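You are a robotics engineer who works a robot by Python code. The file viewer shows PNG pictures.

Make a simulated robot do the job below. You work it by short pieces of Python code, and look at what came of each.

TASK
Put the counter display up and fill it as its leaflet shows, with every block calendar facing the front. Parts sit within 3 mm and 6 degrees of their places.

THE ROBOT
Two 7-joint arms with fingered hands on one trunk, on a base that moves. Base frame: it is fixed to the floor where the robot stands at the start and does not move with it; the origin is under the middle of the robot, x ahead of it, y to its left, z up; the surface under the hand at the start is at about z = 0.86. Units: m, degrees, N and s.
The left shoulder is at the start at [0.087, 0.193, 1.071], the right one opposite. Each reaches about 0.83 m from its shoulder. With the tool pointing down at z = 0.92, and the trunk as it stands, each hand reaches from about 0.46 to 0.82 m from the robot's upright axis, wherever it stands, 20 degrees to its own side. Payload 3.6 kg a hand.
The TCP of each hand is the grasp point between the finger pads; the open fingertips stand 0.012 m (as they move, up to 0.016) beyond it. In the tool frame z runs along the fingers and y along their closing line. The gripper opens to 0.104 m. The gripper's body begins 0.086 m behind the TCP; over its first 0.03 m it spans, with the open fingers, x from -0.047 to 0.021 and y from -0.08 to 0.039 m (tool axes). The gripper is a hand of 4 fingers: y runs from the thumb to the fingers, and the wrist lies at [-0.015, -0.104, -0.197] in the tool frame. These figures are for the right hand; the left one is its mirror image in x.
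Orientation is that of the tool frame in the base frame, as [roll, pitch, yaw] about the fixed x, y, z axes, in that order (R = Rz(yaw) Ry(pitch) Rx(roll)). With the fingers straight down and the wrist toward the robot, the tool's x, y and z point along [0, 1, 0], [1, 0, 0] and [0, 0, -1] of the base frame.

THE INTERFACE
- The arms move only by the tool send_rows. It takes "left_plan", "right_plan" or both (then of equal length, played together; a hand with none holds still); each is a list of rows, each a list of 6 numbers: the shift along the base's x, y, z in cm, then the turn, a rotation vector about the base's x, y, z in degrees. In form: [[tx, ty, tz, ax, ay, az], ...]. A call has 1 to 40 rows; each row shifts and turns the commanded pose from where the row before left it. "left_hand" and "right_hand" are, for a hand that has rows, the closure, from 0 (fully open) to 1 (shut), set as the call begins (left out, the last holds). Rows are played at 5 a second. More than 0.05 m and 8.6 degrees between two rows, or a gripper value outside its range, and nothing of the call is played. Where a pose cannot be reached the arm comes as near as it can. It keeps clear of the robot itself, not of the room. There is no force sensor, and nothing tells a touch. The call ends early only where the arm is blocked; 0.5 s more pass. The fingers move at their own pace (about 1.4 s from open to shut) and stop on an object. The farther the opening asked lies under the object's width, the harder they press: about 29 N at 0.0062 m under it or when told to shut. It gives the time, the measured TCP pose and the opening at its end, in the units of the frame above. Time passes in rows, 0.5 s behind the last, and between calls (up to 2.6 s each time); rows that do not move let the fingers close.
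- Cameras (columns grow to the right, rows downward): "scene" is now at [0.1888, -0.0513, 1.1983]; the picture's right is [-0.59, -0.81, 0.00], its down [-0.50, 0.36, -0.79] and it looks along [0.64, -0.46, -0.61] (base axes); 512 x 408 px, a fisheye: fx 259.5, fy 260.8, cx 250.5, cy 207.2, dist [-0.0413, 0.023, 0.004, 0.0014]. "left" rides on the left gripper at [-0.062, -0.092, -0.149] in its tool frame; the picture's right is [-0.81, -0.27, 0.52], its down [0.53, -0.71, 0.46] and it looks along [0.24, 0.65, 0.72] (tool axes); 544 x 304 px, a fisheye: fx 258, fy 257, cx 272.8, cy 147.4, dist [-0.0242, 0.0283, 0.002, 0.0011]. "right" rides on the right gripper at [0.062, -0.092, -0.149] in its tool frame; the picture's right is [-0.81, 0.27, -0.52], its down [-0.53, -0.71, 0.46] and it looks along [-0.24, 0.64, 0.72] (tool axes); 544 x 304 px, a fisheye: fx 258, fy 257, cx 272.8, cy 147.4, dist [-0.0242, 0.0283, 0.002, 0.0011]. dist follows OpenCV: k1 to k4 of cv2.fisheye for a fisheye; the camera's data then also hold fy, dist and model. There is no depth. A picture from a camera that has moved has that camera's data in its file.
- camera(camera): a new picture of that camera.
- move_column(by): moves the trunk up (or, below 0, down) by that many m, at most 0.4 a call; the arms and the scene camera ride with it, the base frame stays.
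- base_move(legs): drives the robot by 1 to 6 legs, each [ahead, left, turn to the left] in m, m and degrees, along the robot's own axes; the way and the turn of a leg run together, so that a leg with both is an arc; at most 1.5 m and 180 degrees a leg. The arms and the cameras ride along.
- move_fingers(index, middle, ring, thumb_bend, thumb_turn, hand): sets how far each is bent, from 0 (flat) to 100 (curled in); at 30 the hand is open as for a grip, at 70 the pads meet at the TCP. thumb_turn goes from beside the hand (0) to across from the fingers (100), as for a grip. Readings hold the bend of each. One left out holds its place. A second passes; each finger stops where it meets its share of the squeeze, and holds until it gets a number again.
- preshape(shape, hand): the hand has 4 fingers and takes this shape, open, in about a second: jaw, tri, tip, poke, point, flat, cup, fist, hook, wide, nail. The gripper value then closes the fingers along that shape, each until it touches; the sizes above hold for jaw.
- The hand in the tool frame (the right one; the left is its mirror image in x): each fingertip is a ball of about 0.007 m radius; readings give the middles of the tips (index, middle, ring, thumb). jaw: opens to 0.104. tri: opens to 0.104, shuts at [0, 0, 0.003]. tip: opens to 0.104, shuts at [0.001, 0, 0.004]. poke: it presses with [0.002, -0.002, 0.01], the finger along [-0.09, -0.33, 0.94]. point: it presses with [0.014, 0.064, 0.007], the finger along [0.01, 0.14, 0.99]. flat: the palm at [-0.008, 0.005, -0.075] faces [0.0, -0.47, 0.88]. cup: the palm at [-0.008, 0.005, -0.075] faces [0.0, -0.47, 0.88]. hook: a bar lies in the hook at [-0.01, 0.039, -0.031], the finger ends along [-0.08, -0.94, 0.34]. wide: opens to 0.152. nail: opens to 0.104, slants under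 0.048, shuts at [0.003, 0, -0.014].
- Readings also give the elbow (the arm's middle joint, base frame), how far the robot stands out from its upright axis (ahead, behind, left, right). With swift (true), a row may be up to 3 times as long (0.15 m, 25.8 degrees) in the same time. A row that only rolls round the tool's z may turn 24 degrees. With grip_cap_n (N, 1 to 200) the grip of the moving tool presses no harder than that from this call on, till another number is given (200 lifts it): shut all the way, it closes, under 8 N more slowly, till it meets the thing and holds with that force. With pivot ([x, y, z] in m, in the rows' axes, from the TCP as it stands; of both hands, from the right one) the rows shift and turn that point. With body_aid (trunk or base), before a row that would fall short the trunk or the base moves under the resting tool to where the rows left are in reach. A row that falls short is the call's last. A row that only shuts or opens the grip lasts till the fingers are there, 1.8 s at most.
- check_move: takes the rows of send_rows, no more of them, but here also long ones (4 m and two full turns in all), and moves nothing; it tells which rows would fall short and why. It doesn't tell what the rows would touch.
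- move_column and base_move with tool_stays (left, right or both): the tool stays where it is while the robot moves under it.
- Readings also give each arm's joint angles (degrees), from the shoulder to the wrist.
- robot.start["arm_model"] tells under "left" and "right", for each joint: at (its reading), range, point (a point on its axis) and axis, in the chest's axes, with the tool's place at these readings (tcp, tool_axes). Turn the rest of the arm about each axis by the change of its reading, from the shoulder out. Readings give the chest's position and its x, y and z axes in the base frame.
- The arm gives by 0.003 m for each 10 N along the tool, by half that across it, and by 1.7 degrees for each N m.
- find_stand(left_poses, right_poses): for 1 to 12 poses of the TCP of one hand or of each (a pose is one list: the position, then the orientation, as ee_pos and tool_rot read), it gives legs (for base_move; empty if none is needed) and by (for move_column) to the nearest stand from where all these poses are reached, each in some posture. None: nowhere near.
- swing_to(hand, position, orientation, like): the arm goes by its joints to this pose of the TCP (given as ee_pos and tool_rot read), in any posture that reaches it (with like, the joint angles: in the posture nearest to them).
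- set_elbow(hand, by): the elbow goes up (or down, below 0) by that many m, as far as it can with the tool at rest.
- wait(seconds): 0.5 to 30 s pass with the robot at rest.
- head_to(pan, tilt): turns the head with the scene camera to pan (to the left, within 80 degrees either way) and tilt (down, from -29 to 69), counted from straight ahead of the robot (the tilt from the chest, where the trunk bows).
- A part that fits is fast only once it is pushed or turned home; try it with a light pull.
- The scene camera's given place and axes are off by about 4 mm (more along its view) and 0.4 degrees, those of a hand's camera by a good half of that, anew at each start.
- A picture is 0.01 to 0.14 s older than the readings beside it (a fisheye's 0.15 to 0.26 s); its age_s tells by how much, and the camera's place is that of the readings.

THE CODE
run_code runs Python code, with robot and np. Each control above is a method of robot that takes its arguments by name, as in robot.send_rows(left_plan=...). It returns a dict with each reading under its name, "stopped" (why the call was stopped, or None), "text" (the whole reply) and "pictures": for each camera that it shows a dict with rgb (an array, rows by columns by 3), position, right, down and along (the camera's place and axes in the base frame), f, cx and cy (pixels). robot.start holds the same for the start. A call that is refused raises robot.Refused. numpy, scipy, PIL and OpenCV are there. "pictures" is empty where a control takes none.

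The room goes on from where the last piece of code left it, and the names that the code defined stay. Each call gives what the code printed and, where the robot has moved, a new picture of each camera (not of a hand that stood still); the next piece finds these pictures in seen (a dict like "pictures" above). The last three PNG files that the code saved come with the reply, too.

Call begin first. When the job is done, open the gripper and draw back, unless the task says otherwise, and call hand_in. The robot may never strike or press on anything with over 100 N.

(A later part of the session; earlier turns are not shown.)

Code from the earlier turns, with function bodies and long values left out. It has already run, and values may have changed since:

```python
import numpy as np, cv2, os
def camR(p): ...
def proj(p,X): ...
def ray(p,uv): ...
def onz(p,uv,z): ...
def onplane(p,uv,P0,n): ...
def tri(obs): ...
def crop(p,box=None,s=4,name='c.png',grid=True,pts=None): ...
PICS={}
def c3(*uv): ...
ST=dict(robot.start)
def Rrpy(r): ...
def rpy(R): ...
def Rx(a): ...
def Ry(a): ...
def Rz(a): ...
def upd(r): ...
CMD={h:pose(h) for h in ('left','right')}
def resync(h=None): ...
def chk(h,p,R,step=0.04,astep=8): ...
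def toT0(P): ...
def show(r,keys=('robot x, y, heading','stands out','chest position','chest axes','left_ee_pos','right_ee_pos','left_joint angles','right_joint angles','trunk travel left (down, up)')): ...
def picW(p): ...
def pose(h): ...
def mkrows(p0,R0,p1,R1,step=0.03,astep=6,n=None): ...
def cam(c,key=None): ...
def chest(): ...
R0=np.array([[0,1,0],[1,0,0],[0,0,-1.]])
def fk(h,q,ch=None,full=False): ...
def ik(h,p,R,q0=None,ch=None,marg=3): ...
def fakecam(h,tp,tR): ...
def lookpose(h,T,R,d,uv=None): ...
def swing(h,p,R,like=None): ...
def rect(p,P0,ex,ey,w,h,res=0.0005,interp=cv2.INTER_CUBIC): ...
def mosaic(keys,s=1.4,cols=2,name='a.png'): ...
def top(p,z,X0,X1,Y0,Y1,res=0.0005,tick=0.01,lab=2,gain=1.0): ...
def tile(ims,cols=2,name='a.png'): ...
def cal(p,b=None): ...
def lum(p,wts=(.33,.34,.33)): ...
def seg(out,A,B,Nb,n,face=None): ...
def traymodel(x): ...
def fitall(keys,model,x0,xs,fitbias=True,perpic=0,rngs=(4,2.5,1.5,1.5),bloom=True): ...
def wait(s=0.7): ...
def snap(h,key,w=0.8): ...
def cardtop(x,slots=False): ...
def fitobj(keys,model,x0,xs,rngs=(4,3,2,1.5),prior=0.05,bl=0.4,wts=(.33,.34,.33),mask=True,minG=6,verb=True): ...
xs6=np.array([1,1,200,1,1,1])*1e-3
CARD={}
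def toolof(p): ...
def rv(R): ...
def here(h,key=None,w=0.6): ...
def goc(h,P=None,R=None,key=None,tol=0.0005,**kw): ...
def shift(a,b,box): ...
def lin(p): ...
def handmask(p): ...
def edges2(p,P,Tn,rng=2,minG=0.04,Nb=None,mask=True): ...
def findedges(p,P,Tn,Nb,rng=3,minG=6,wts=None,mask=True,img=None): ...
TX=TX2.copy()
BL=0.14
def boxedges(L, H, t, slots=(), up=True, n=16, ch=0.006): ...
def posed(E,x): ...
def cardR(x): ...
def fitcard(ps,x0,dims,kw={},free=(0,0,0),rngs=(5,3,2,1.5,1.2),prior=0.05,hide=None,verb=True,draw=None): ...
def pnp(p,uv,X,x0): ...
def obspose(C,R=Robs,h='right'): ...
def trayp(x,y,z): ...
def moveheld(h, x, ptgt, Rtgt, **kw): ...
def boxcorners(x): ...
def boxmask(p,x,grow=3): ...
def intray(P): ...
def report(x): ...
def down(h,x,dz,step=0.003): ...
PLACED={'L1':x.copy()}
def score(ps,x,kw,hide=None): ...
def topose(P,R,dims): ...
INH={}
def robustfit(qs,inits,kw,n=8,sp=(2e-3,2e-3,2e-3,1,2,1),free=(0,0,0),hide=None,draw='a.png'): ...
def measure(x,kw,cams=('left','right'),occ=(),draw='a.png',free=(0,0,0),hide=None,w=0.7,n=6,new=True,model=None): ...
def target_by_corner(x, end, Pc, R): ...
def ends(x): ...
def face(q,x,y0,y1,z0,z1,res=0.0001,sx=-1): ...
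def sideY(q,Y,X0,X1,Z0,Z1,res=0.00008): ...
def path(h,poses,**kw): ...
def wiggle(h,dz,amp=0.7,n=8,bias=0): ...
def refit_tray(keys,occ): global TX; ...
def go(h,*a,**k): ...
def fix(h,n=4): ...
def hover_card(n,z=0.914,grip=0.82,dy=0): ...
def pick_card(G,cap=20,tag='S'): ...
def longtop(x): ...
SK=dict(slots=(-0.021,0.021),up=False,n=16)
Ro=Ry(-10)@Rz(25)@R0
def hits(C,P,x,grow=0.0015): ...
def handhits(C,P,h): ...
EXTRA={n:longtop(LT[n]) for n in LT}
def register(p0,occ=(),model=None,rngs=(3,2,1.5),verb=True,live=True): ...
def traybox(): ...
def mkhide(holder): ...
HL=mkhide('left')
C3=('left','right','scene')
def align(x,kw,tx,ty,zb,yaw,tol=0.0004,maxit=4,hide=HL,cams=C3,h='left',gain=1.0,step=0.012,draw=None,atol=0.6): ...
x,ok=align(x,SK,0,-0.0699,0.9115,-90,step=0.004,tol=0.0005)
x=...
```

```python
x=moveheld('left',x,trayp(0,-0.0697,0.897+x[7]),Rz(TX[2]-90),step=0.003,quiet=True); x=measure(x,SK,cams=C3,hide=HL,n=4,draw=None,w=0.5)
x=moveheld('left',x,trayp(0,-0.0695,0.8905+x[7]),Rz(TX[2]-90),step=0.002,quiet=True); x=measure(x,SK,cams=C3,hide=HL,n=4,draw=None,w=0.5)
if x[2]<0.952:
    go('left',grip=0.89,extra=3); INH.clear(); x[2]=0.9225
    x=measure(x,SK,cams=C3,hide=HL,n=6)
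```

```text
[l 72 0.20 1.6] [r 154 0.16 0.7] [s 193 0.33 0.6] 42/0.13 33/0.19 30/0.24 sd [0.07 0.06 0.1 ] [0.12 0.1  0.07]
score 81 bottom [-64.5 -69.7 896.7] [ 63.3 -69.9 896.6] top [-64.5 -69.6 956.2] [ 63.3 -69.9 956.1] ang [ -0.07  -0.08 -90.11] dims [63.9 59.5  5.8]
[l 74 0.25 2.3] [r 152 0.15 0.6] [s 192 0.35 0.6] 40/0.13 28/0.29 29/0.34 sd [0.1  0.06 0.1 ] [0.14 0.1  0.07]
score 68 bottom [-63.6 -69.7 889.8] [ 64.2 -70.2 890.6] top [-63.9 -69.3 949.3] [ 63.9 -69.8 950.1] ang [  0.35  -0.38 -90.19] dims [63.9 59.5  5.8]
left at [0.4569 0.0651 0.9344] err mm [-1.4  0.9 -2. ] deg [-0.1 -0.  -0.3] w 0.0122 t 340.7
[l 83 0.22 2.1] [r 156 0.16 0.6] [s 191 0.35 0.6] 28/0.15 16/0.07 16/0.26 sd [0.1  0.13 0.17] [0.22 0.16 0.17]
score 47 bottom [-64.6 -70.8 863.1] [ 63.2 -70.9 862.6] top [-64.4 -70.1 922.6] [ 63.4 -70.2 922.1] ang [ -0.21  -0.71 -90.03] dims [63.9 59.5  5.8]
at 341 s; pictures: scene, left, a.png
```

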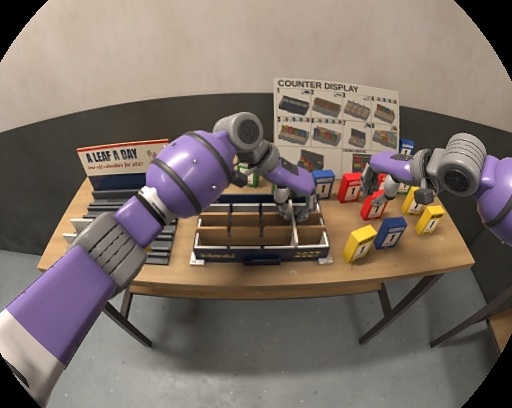

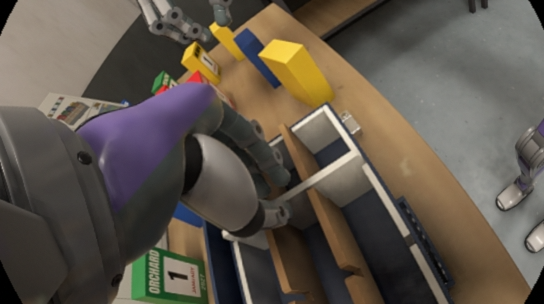

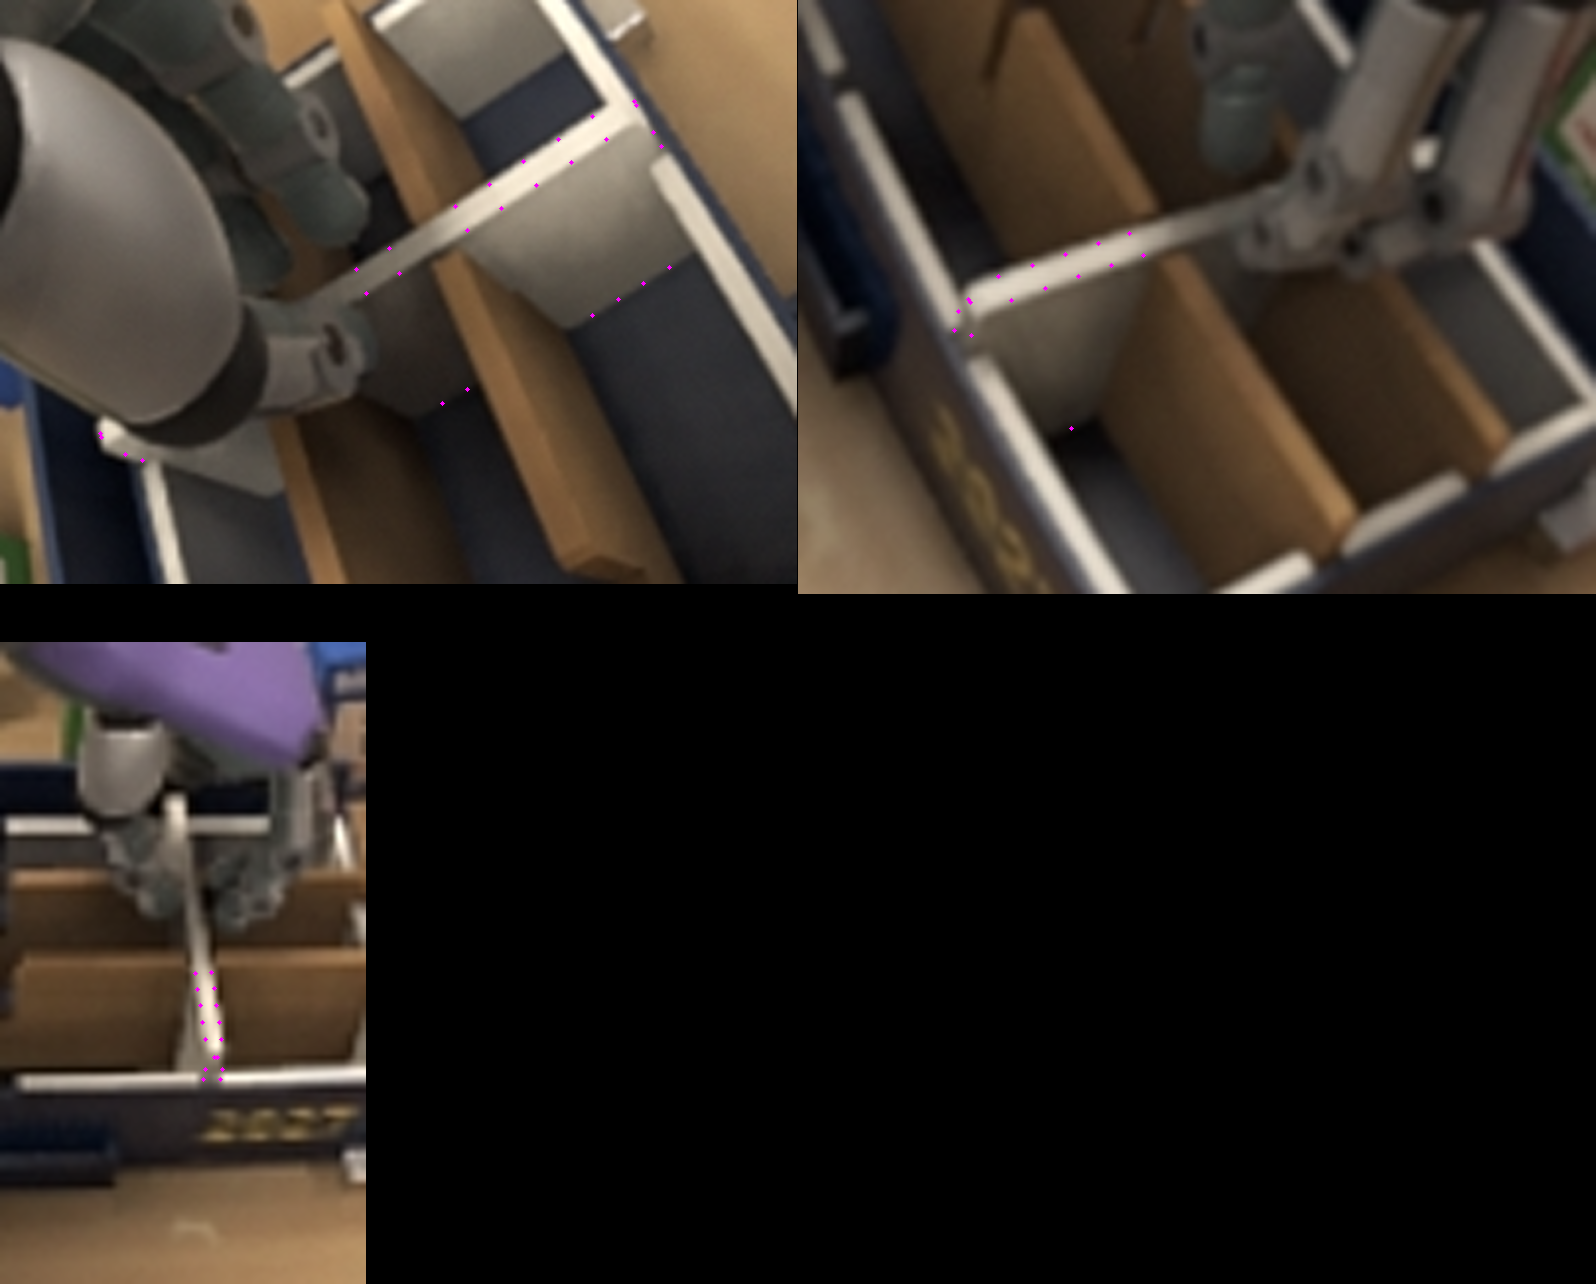

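```python
PLACED['S1']=x.copy(); EXTRA['S1']=cardtop(np.r_[x[0],x[1],x[5],x[2],x[6],x[8]])
go('left',CMD['left'][0]+[0,0,0.07],step=0.015,quiet=True)
go('left',[0.45,0.35,1.03],R0,quiet=True)
G,Rg=hover_card('S2',z=0.916,dy=-0.002)
p=snap('left','S2pre',0.5); tp,tR=toolof(p); print(tp,G)
c=fitobj(['S2pre'],cardtop,CARD['S2'],xs6*[1,1,1,0,0,0],bl=BL,rngs=(3,2)); print(c,CARD['S2'])
crop(p,(160,100,420,304),s=4,name='a.png')
```

```text
fix left [-0.6  2.7 -1.2] [-0.6  -0.21 -0.2 ]
left at [0.4439 0.5696 0.9445] err mm [-0.6  0.   0.5] deg [ 0.1 -0.3  0.3] w 0.0199 t 350.9
[0.4446 0.5678 0.9442] [0.4446 0.5696 0.916 ]
16/0.20
[0.4451 0.5697 0.7022 0.925  0.0637 0.0055] [0.4445 0.5716 0.7001 0.925  0.0637 0.0055]
at 351 s; pictures: scene, left, a.png
```

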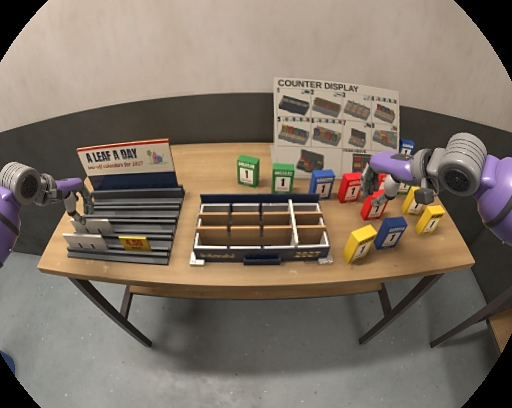

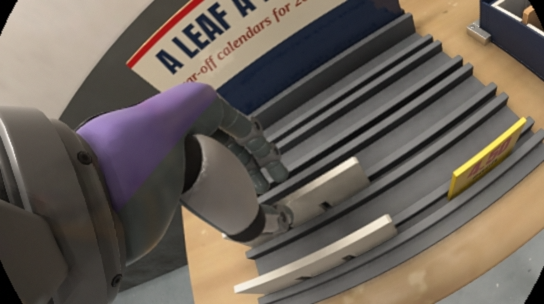

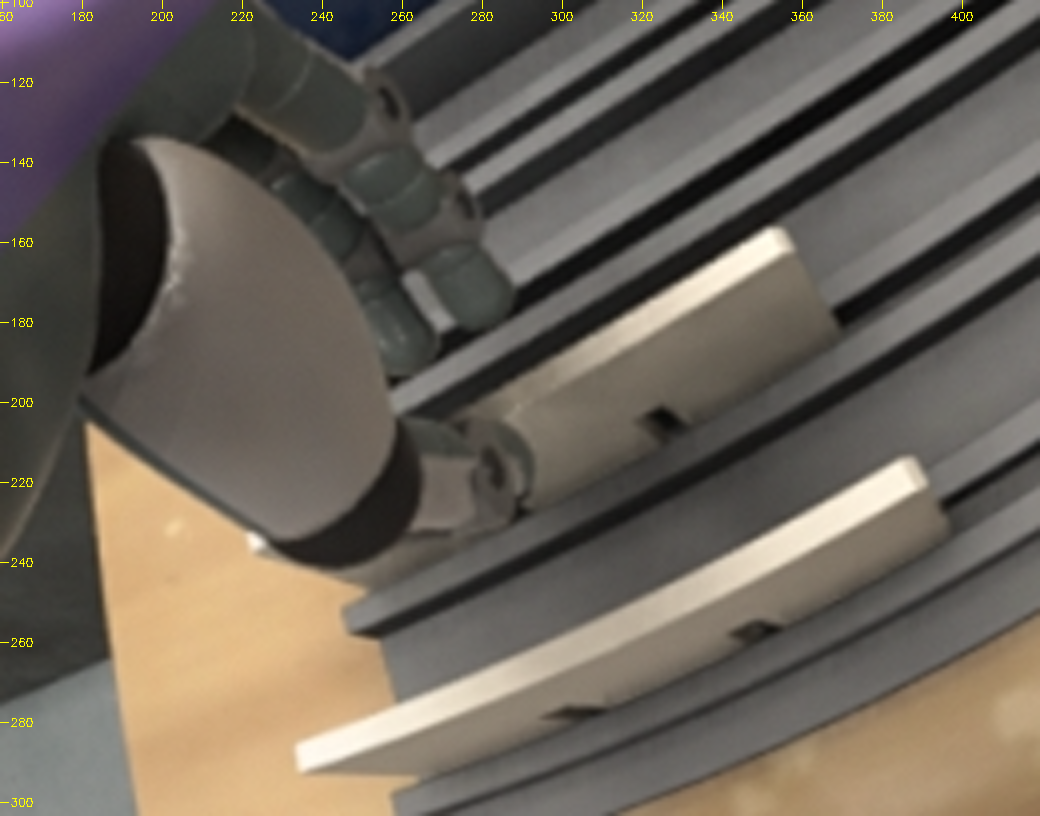

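```python
def carry_short(G,n,ty):
    p=pick_card(G,tag=n); q=cal(p); C=camR(q)
    x=robustfit([q],[np.r_[G[0],G[1]+0.002,1.025,0,0,CARD[n][2],0.0639,0.0595,0.0058]],SK,n=8,draw=None); print(x,pose('left')[0])
    INH['left']=(C.T@(x[:3]-q['position']),C.T@cardR(x))
    P=obspose([0.30,trayp(0,ty,0)[1]-0.135,1.14],Ro); go('right',P,Ro,quiet=True)
    x=moveheld('left',x,trayp(0,ty,1.02),Rz(TX[2]-90),step=0.025,quiet=True)
    return measure(x,SK,cams=C3,hide=HL,n=8,draw=None)
x=carry_short(G,'S2',0.0)
x,ok=align(x,SK,0,0.0002,0.927,-90,tol=0.0007,draw='a.png'); print(ok)
```

```text
left at [0.4447 0.5677 0.9169] err mm [ 0.1 -1.9  0.9] deg [ 0.  -0.3  0.3] w 0.0016 t 354.0
[[-0.0102, 0.0052, 0.004], [0.0067, 0.0054, 0.0027], [0.0248, -0.0073, -0.0634], [-0.0012, -0.0093, 0.0021]]
50/0.15 sd [0.25 0.11 0.36] [0.22 0.13 0.16]
score 40 [0.4443 0.5694 1.0255 0.0669 3.1308 4.2825 0.0639 0.0595 0.0058] [0.4453 0.5671 1.0157]
[l 111 0.18 1.9] [r 220 0.20 1.0] [s 253 0.31 0.8] 48/0.10 35/0.19 31/0.35 sd [0.09 0.06 0.08] [0.11 0.09 0.07]
score 90 bottom [-64.5  -0.5 961. ] [ 63.2   5.  961.4] top [ -64.7   -0.9 1020.5] [  63.     4.6 1020.9] ang [  0.19   0.42 -87.54] dims [63.9 59.5  5.8]
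[l 111 0.17 0.6] [r 209 0.20 0.8] [s 229 0.25 0.7] 50/0.15 35/0.21 34/0.31 sd [0.09 0.07 0.09] [0.11 0.09 0.07]
score 86 bottom [-63.9  -0.4 926.8] [ 63.9  -0.6 926.7] top [-63.8  -0.4 986.3] [ 64.   -0.5 986.2] ang [ -0.03  -0.03 -90.07] dims [63.9 59.5  5.8]
[l 110 0.17 0.8] [r 208 0.20 0.8] [s 226 0.26 0.7] 50/0.15 35/0.24 33/0.20 sd [0.09 0.06 0.09] [0.11 0.09 0.07]
score 90 bottom [-63.2  -0.1 927.1] [ 64.6  -0.1 926.9] top [-63.1  -0.1 986.6] [ 64.7  -0.1 986.4] ang [ -0.1   -0.06 -90.  ] dims [63.9 59.5  5.8]
True
at 366 s; pictures: scene, right, left, a.png
```

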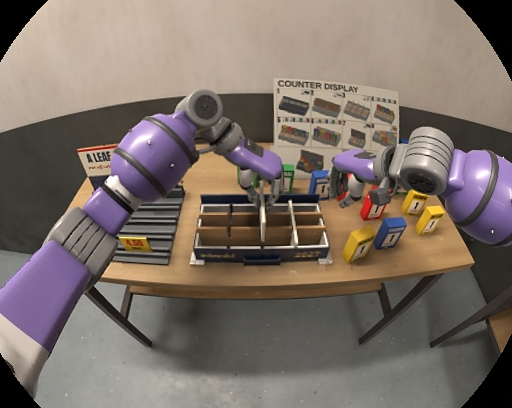

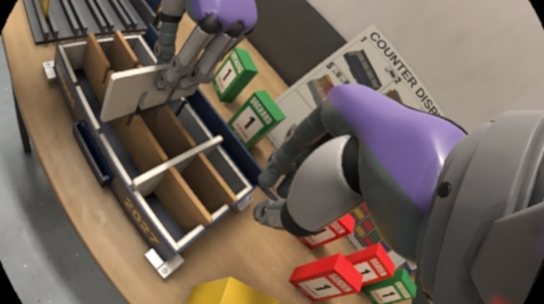

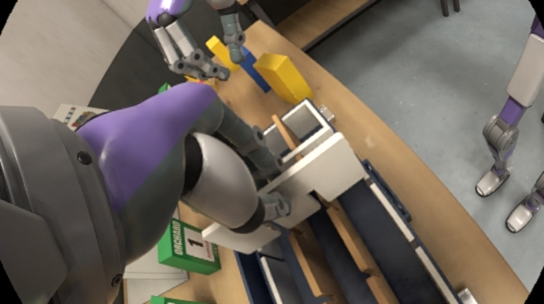

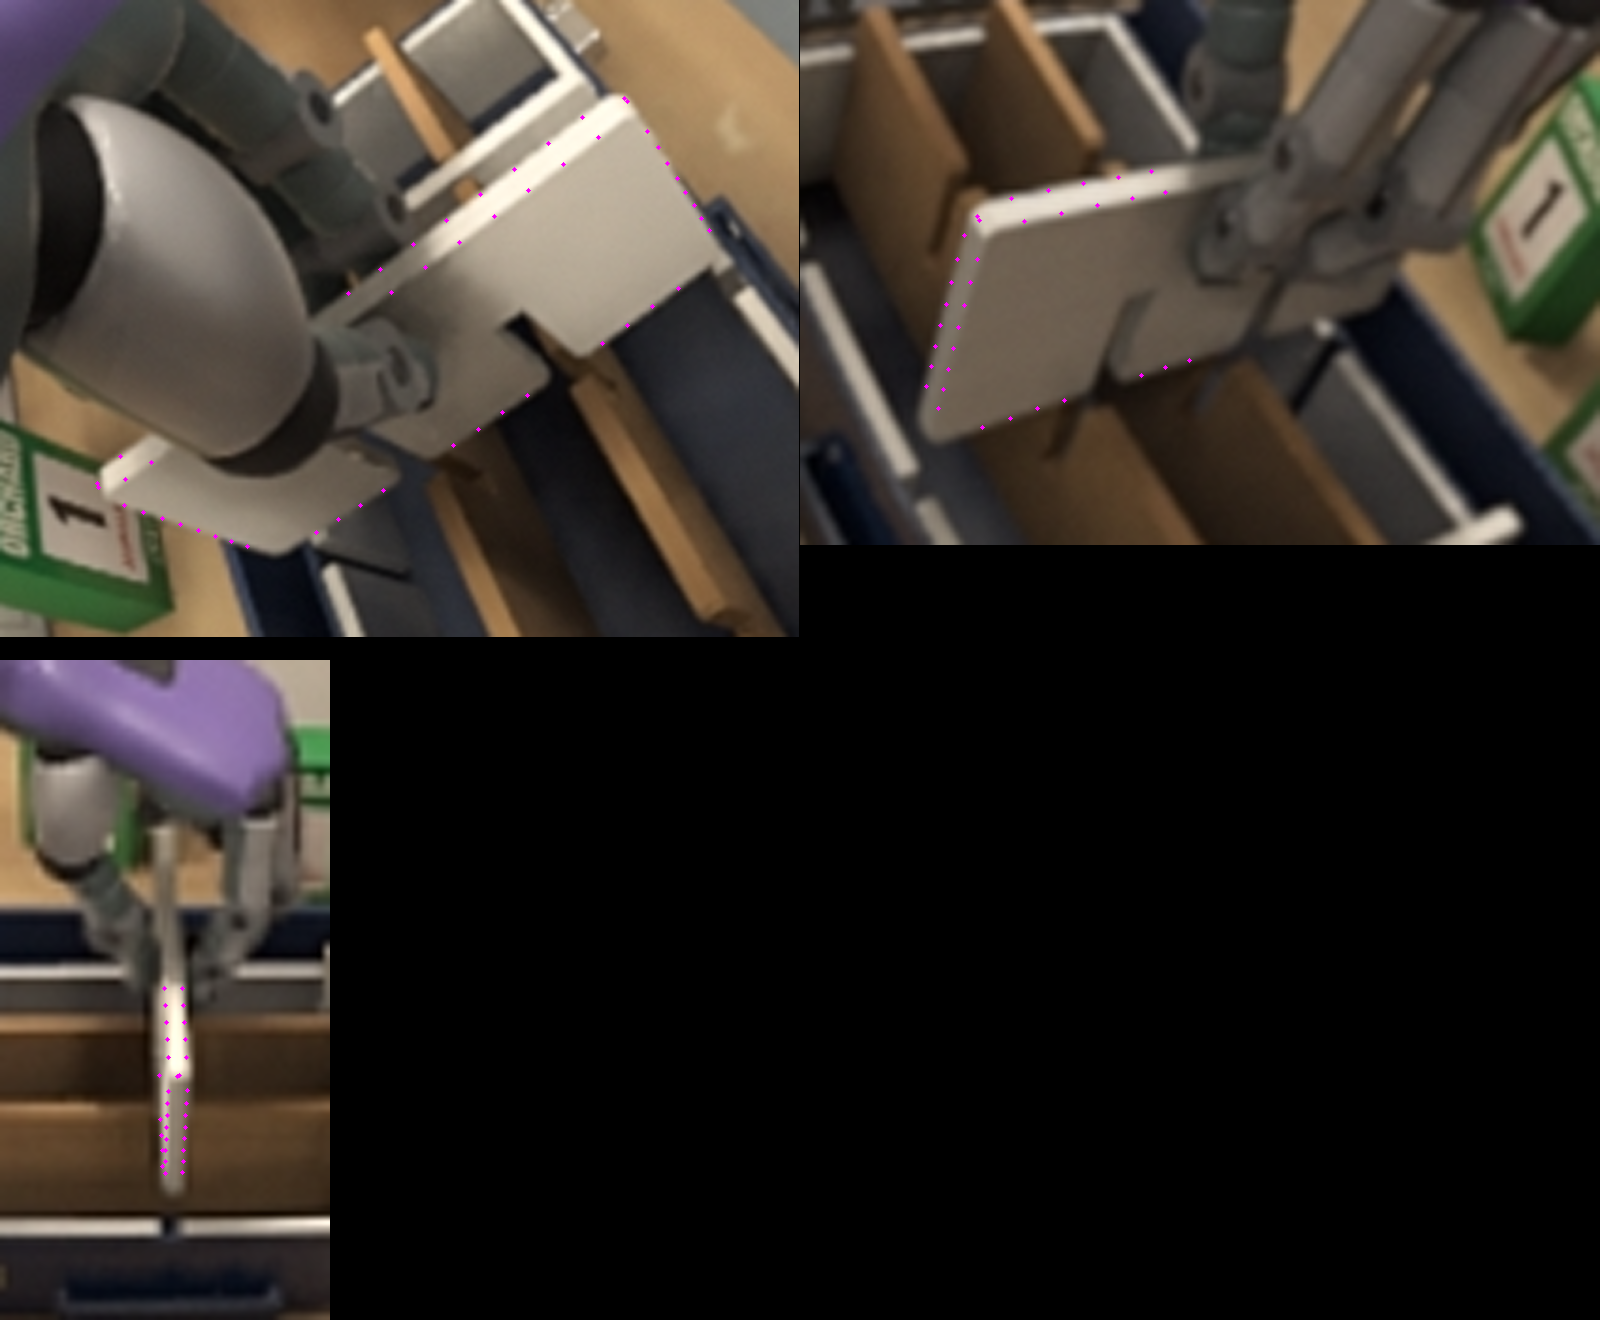

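```python
def insert_short(x,ty):
    for tr in range(3):
        x,ok=align(x,SK,0,ty+0.0001,0.9112,-90,step=0.004,tol=0.0005,maxit=5)
        if not ok: print('not aligned'); return x,False
        x=down('left',x,0.006,0.002); x=measure(x,SK,cams=C3,hide=HL,n=6,draw=None,w=0.5)
        if ends(x)[:,2].max()<0.9072: break
        print('caught'); x=down('left',x,-0.006,0.003); x=measure(x,SK,cams=C3,hide=HL,n=6,draw=None,w=0.5)
    else: return x,False
    for zb in (0.897,0.8905,0.886):
        x=moveheld('left',x,trayp(0,ty+0.0004,zb+x[7]),Rz(TX[2]-90),step=0.0025,quiet=True); x=measure(x,SK,cams=C3,hide=HL,n=4,draw=None,w=0.5)
        if ends(x)[:,2].max()>zb+0.0025: print('held up'); return x,False
        if pose('left')[0][2]<0.9365: break
    go('left',grip=0.89,extra=3); INH.clear(); x[2]=0.9225
    return measure(x,SK,cams=C3,hide=HL,n=6),True
x,ok=insert_short(x,0.0); print(ok)
```

```text
[l 107 0.15 2.4] [r 202 0.21 0.9] [s 217 0.24 0.7] 48/0.09 31/0.23 35/0.36 sd [0.08 0.07 0.09] [0.11 0.09 0.07]
score 83 bottom [-64.2   0.3 911.2] [ 63.6  -0.4 911. ] top [-64.1   0.4 970.7] [ 63.7  -0.4 970.5] ang [ -0.08  -0.07 -90.34] dims [63.9 59.5  5.8]
[l 108 0.16 1.0] [r 204 0.22 0.8] [s 218 0.27 0.7] 50/0.11 32/0.17 32/0.22 sd [0.08 0.06 0.09] [0.11 0.09 0.07]
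score 88 bottom [-64.1  -0.2 911.1] [ 63.7   0.2 910.9] top [-64.1  -0.2 970.6] [ 63.7   0.2 970.4] ang [ -0.06  -0.04 -89.81] dims [63.9 59.5  5.8]
left at [0.4533 0.1331 0.9546] err mm [-0.2 -1.2 -0.4] deg [-0.1 -0.2  0.3] w 0.0009 t 369.8
[l 108 0.16 1.2] [r 205 0.22 0.8] [s 207 0.26 0.6] 47/0.12 34/0.21 32/0.24 sd [0.09 0.07 0.09] [0.11 0.1  0.07]
score 87 bottom [-64.1  -0.1 906.2] [ 63.7   0.2 905.9] top [-63.9  -0.1 965.7] [ 63.9   0.2 965.4] ang [ -0.13  -0.01 -89.83] dims [63.9 59.5  5.8]
[l 111 0.19 1.1] [r 198 0.22 0.9] [s 206 0.25 0.8] 47/0.14 29/0.32 26/0.56 sd [0.09 0.07 0.1 ] [0.12 0.1  0.07]
score 71 bottom [-64.2   0.1 896.2] [ 63.6  -0.7 895.4] top [-63.8   1.4 955.7] [ 64.    0.6 954.9] ang [ -0.36  -1.23 -90.38] dims [63.9 59.5  5.8]
[l 115 0.18 1.4] [r 182 0.19 0.8] [s 207 0.31 0.6] 44/0.08 27/0.20 25/0.45 sd [0.07 0.07 0.1 ] [0.12 0.1  0.07]
score 70 bottom [-64.1   0.2 892.5] [ 63.7   0.1 890.9] top [-63.4   1.1 952. ] [ 64.4   1.1 950.4] ang [ -0.71  -0.92 -90.01] dims [63.9 59.5  5.8]
[l 115 0.20 1.0] [r 180 0.16 0.6] [s 197 0.28 0.7] 42/0.09 23/0.14 25/0.63 sd [0.08 0.07 0.11] [0.13 0.1  0.08]
score 68 bottom [-64.5   0.3 886.7] [ 63.3   0.4 886. ] top [-64.2   0.7 946.2] [ 63.6   0.7 945.5] ang [ -0.32  -0.32 -89.98] dims [63.9 59.5  5.8]
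left at [0.4532 0.1339 0.9348] err mm [ 0.1  0.1 -0. ] deg [-0.2 -0.   0. ] w 0.0099 t 376.8
[l 118 0.15 1.0] [r 183 0.17 2.0] [s 198 0.29 1.1] 28/0.08 16/0.10 15/0.66 sd [0.09 0.09 0.17] [0.22 0.12 0.11]
score 42 bottom [-64.5  -0.7 862.8] [ 63.3  -0.8 863.2] top [-64.7  -0.1 922.3] [ 63.1  -0.2 922.6] ang [  0.17  -0.55 -90.03] dims [63.9 59.5  5.8]
True
at 378 s; pictures: scene, left, a.png
```

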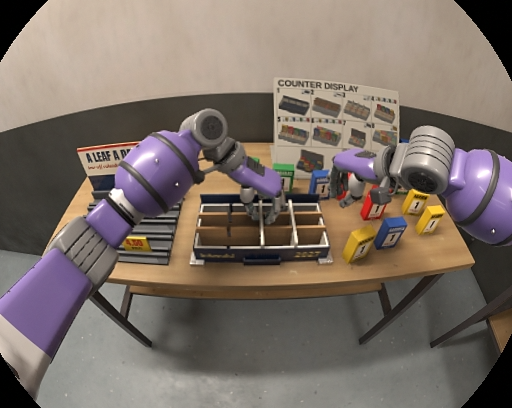

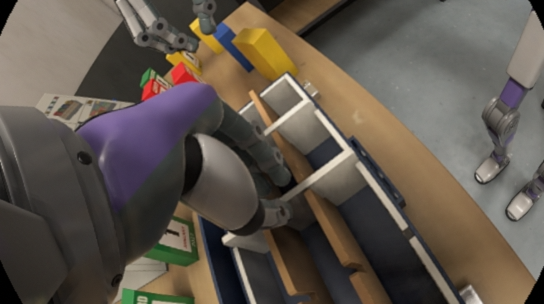

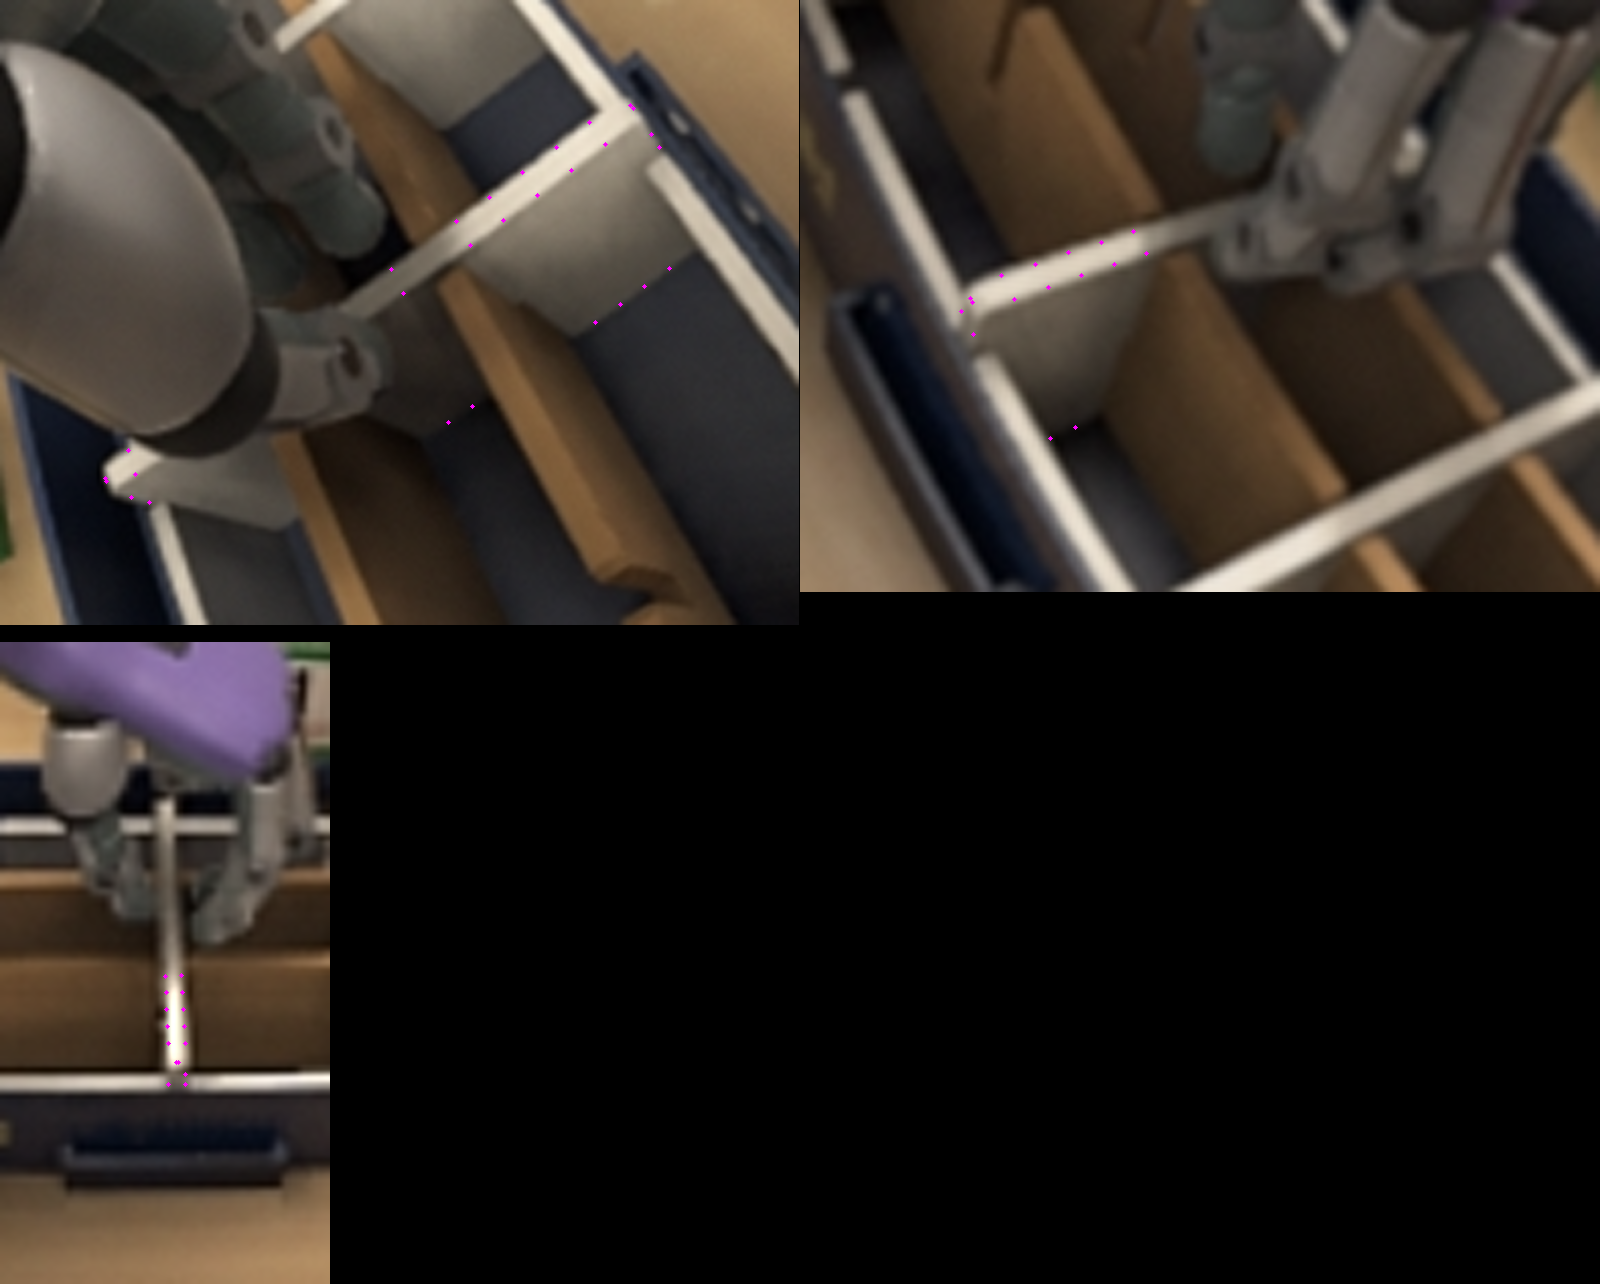

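```python
PLACED['S2']=x.copy(); EXTRA['S2']=cardtop(np.r_[x[0],x[1],x[5],x[2],x[6],x[8]])
go('left',CMD['left'][0]+[0,0,0.07],step=0.015,quiet=True)
go('left',[0.43,0.37,1.03],R0,quiet=True)
CARD['S3'][0]=0.3942
G,Rg=hover_card('S3',z=0.916,dy=-0.002)
p=snap('left','S3pre',0.5); tp,tR=toolof(p); print(tp,G)
c=fitobj(['S3pre'],cardtop,np.r_[CARD['S3'][:3],0.925,0.0637,0.0055],xs6*[1,1,1,0,0,0],bl=BL,rngs=(3,2)); print(c,CARD['S3'])
if abs(c[0]-tp[0])<0.002:
    x=carry_short(G,'S3',0.07)
    x,ok=align(x,SK,0,0.0702,0.927,-90,tol=0.0007,draw='a.png'); print(ok)
```

```text
fix left [-1.4  0.9  0.5] [-0.   0.2  0.1]
left at [0.3927 0.5692 0.9433] err mm [-1.5  0.  -0.7] deg [-0.   0.2  0.1] w 0.0163 t 386.5
[0.394  0.5689 0.9439] [0.3942 0.5692 0.916 ]
18/0.18
[0.3951 0.5697 0.7308 0.925  0.0637 0.0055] [0.3942 0.5712 0.7004 0.9232 0.0646 0.0054]
left at [0.3951 0.5681 0.9156] err mm [ 0.9 -1.1 -0.4] deg [-0.   0.2  0.1] w 0.0 t 389.5
[[-0.0074, 0.0064, 0.0053], [0.01, 0.0073, 0.0024], [0.0252, -0.0065, -0.061], [0.0009, -0.0091, 0.0032]]
47/0.08 sd [0.25 0.1  0.35] [0.23 0.13 0.18]
score 39 [0.396  0.5704 1.0246 1.6335 5.3419 6.193  0.0639 0.0595 0.0058] [0.3944 0.5686 1.0136]
[l 102 0.14 1.0] [r 223 0.21 2.4] [s 216 0.33 1.0] 34/0.44 11/0.42 15/0.59 sd [0.09 0.16 0.21] [0.21 0.24 0.14]
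score 32 bottom [-61.4  75.4 962. ] [ 65.9  66.3 955.2] top [ -58.1   76.7 1021.4] [  69.2   67.5 1014.6] ang [ -3.06  -1.43 -94.08] dims [63.9 59.5  5.8]
[l 116 0.18 0.3] [r 207 0.24 2.3] [s 196 0.34 1.1] 21/0.26 18/0.62 25/0.48 sd [0.13 0.14 0.22] [0.24 0.27 0.14]
score 30 bottom [-65.2  64.6 932.1] [ 61.9  76.7 935.6] top [-67.   65.9 991.6] [ 60.2  78.  995.1] ang [  1.56  -1.4  -84.58] dims [63.9 59.5  5.8]
[l 112 0.15 1.9] [r 210 0.25 2.3] [s 206 0.35 1.2] 22/0.31 15/1.04 27/0.51 sd [0.13 0.17 0.2 ] [0.2  0.27 0.16]
score 29 bottom [-63.4  65.2 930.6] [ 64.1  73.5 926.3] top [-61.4  65.7 990.1] [ 66.1  74.1 985.7] ang [ -1.96  -0.37 -86.23] dims [63.9 59.5  5.8]
[l 109 0.18 1.1] [r 211 0.25 2.3] [s 207 0.36 1.0] 18/0.25 19/0.44 22/1.22 sd [0.09 0.23 0.27] [0.19 0.31 0.17]
score 30 bottom [-63.4  66.4 929.5] [ 64.1  72.  923.7] top [-60.8  69.5 988.9] [ 66.7  75.2 983.1] ang [ -2.6   -2.92 -87.39] dims [63.9 59.5  5.8]
[l 111 0.14 0.8] [r 209 0.25 2.3] [s 208 0.38 1.0] 20/0.19 17/0.74 22/0.53 sd [0.1  0.18 0.15] [0.15 0.23 0.18]
score 28 bottom [-63.7  65.8 927.3] [ 63.8  74.  924.4] top [-62.3  65.3 986.8] [ 65.2  73.5 983.9] ang [ -1.29   0.57 -86.31] dims [63.9 59.5  5.8]
False
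at 405 s; pictures: scene, right, left, a.png
```

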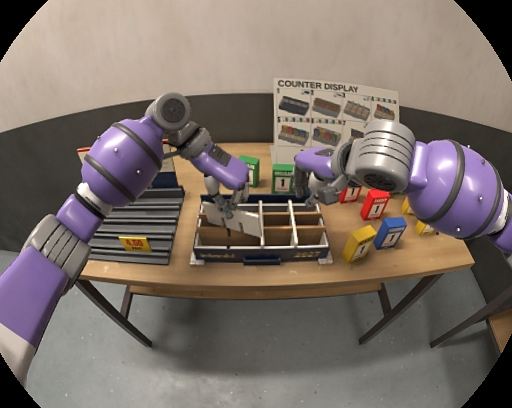

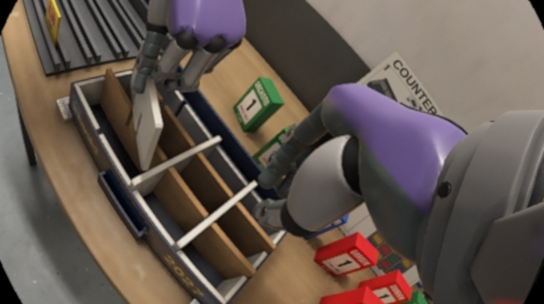

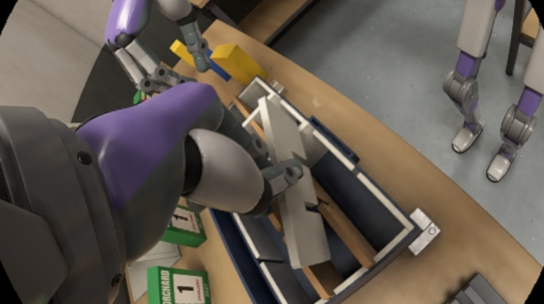

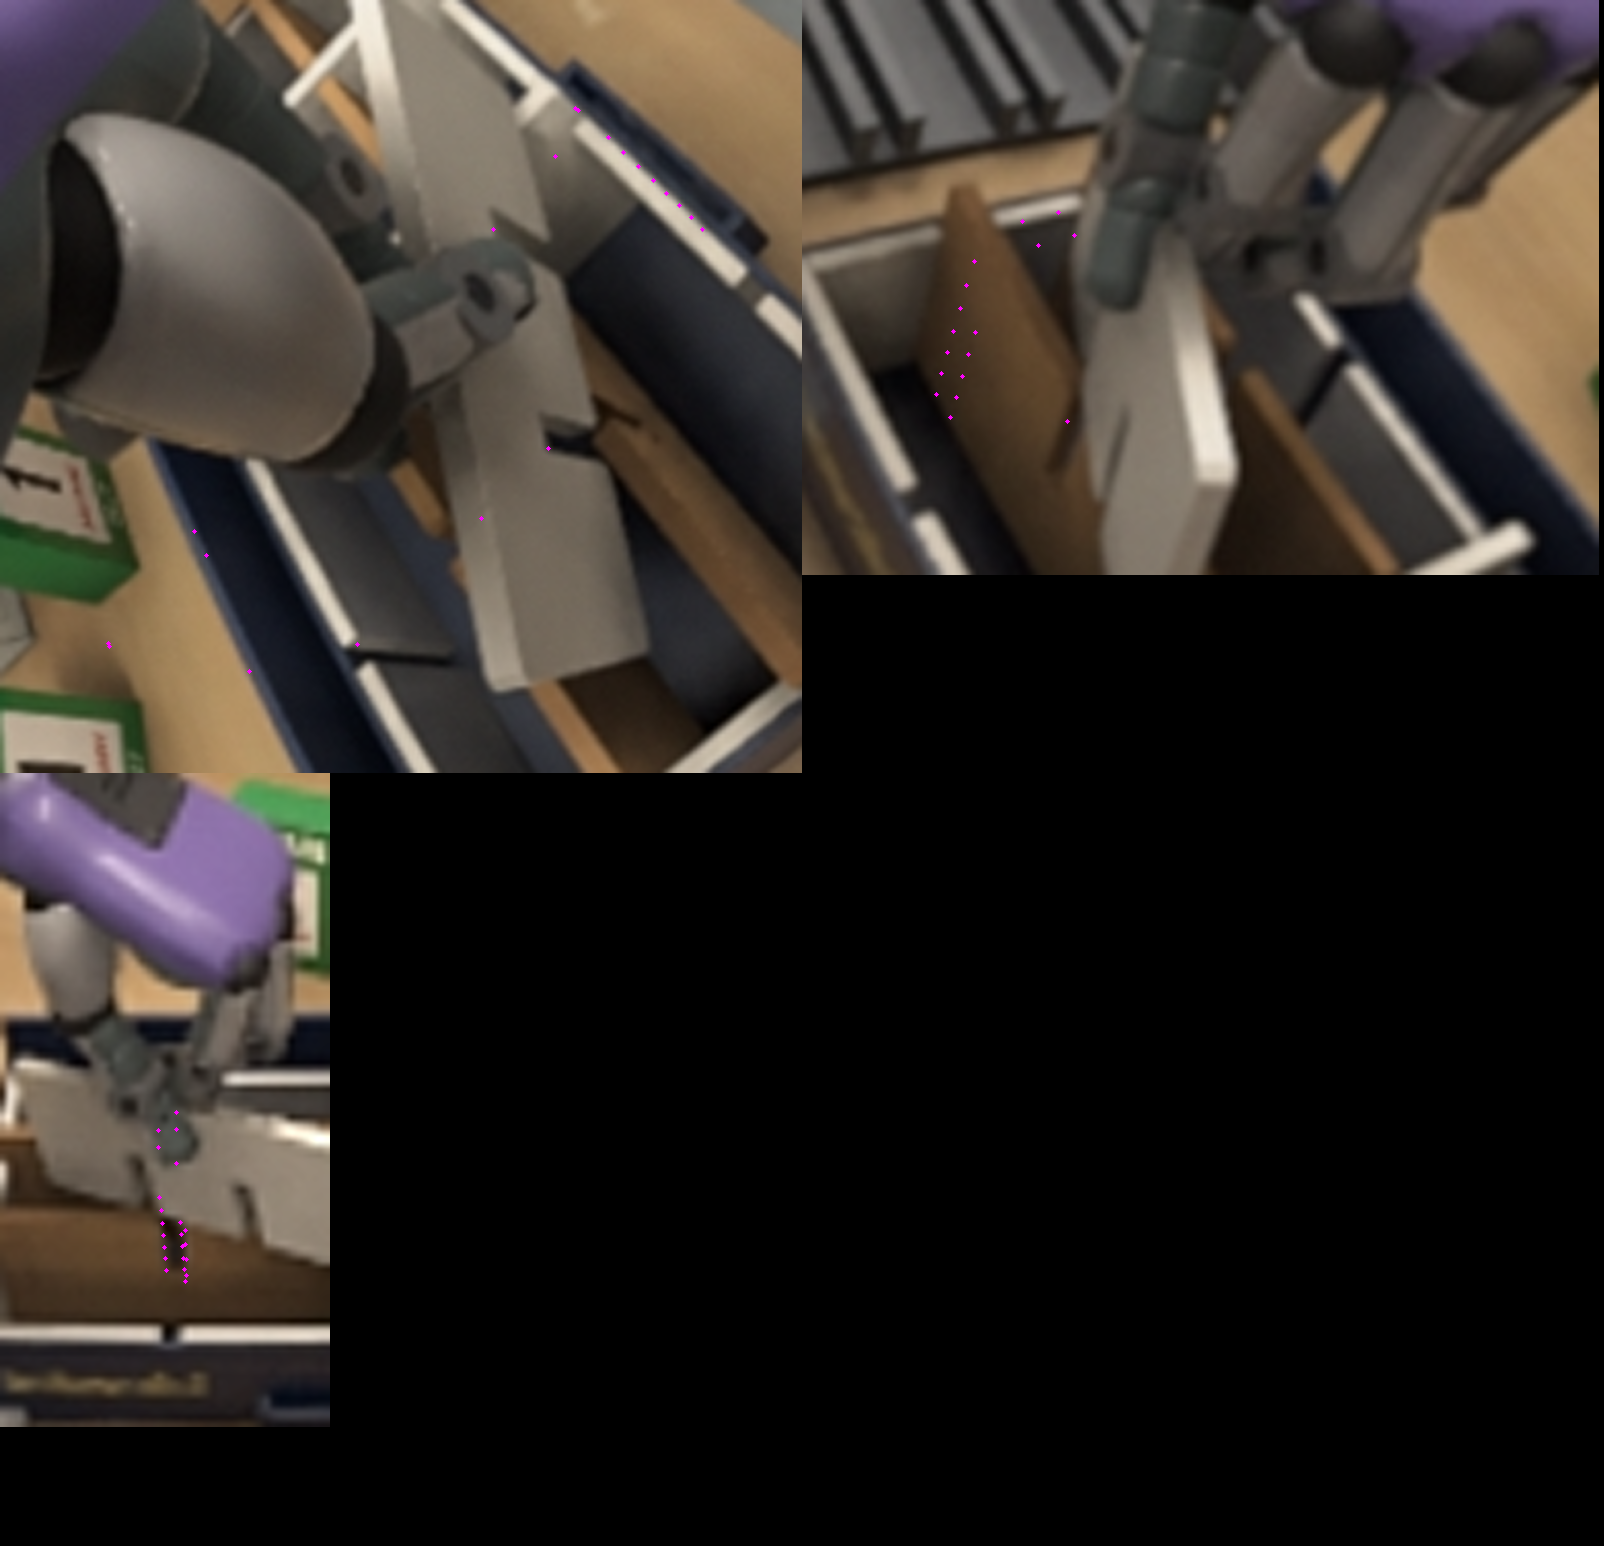

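```python
wait(1.0)
print(ST['left_fingertips'],ST['left_bend'],pose('left')[0],np.round(rpy(pose('left')[1]@R0.T),1))
pa=snap('left','tw_l',0); pb=snap('right','tw_r',0); pc=snap('scene','tw_s',0)
print(shift(PICS['m_left'],pa,(280,220,335,280)))
tile([crop(pa,(220,80,360,285),s=5,name=None),crop(pb,(105,30,205,185),s=6.6,name=None),crop(pc,(195,180,280,250),s=7,name=None)],cols=3)
```

```text
[[-0.0058, -0.0011, 0.0017], [0.0107, -0.0067, -0.0024], [0.0251, -0.0033, -0.066], [-0.021, 0.0079, -0.0044]] [72.0, 75.0, 100.0, 80.0, 92.0] [0.4451 0.2032 0.9712] [   4.3    1.3 -102.8]
[ 0.0046 -0.0089]
at 406 s; pictures: scene
```

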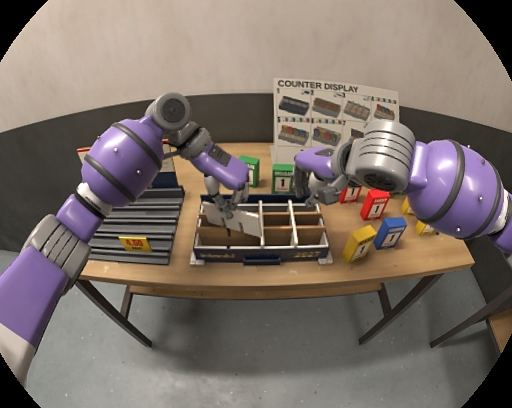

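View /workdir/runs/start0/a.png

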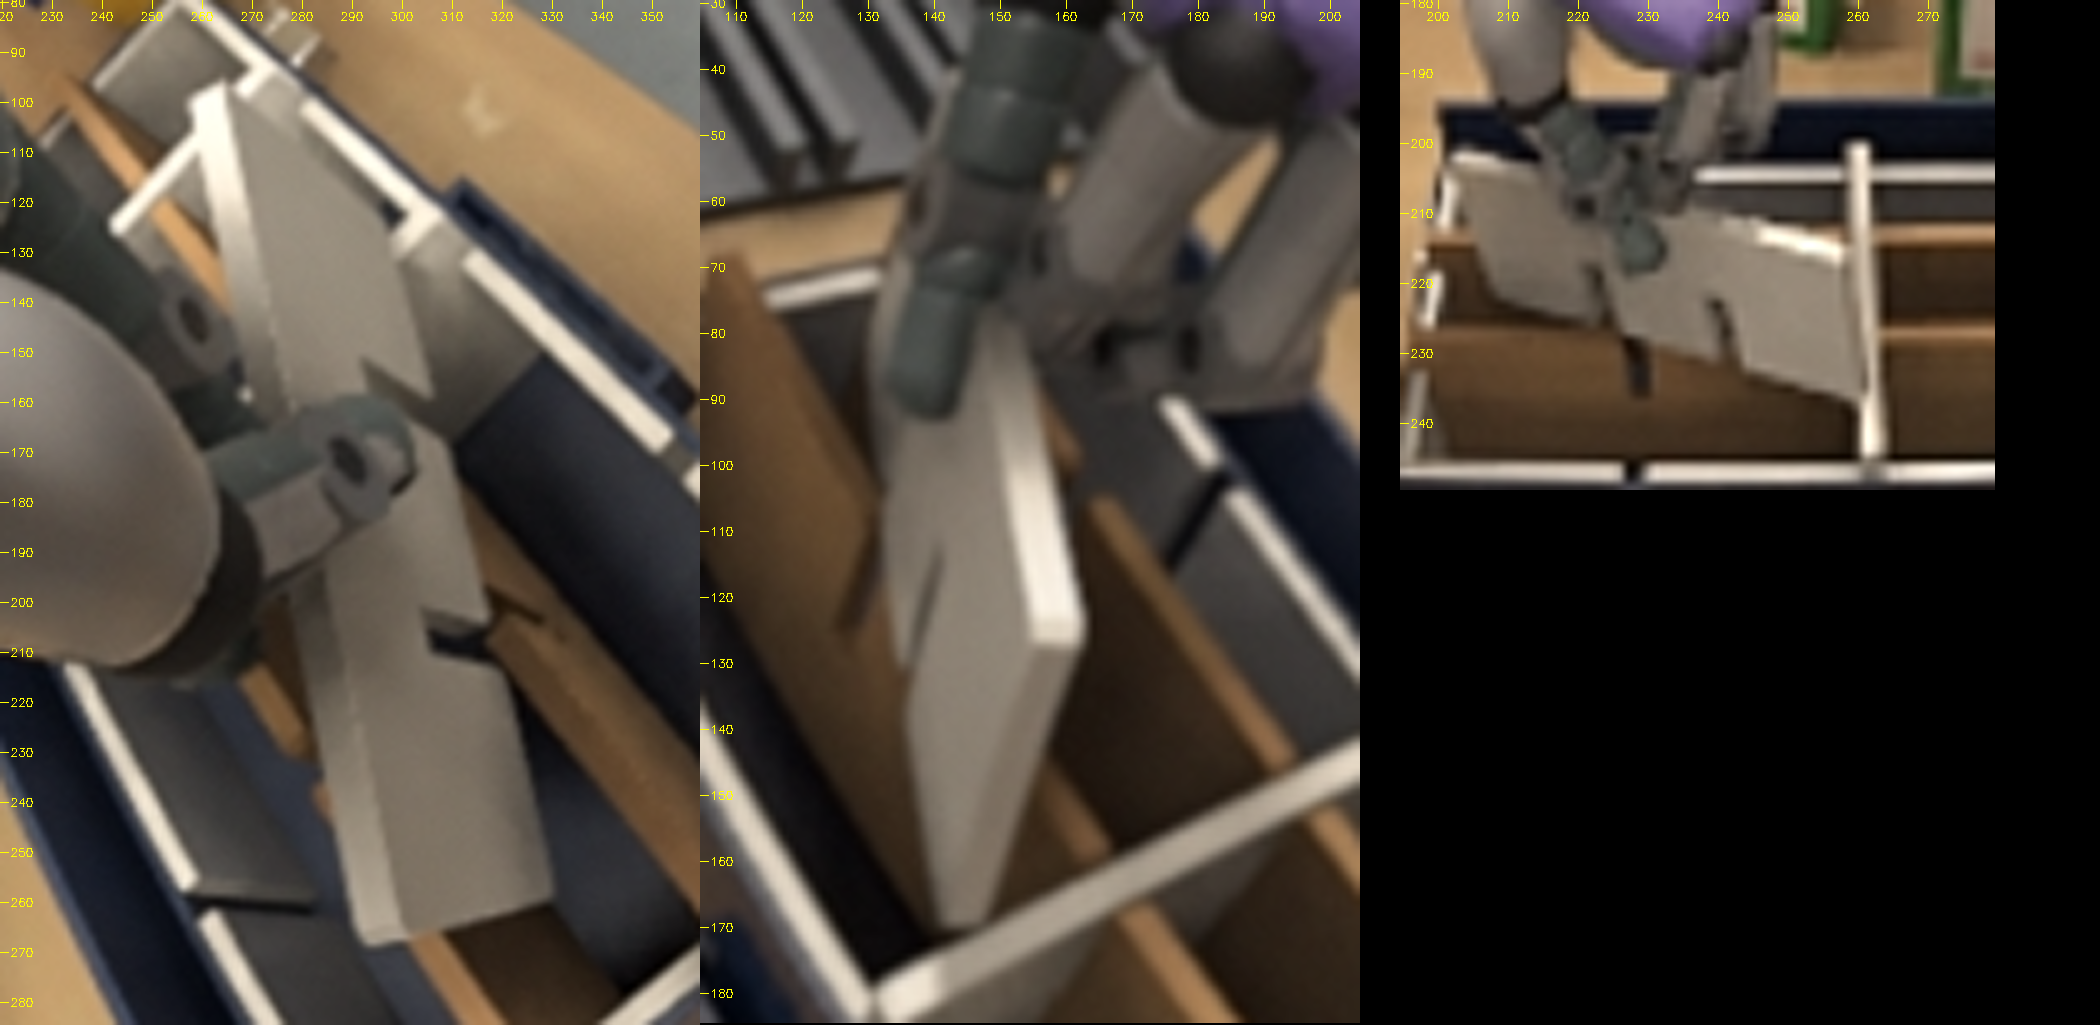

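```python
qs=[register(k,verb=True) for k in ('tw_l','tw_r','tw_s')]
x0,e=pnp(qs[0],np.array([(264.5,96.5),(299.5,267),(330,259),(297,120)]),[(-.003,-.064,0),(-.003,.064,0),(-.003,.064,-.0595),(-.003,-.064,-.0595)],np.array([0.44,0.205,0.985,0,0,-25.]))
print(x0,e[:8])
x=robustfit(qs,[np.r_[x0,0.0639,0.0595,0.0058]],SK,n=10,hide=HL); report(x); print(x)
```

```text
[l 132 0.14 0.9] [r 221 0.24 2.2] [s 211 0.37 1.2] [  0.4292   0.2021   0.9815  -9.3803  -2.3661 -26.9632] [-0.3304 -1.2457 -0.0698  0.9523 -0.0766 -1.7087  0.5062  1.9842]
45/0.29 32/0.19 36/0.41 sd [0.14 0.09 0.22] [0.2 0.1 0.1]
score 75 bottom [-52.5   1.3 932. ] [  3.2 115.1 915.3] top [-51.7   9.5 990.9] [  4.  123.3 974.3] ang [ -7.5   -2.73 -25.9 ] dims [63.9 59.5  5.8]
[  0.4286   0.2021   0.9826  -7.5014  -2.7268 -25.2913   0.0639   0.0595   0.0058]
at 406 s; pictures: a.png
```

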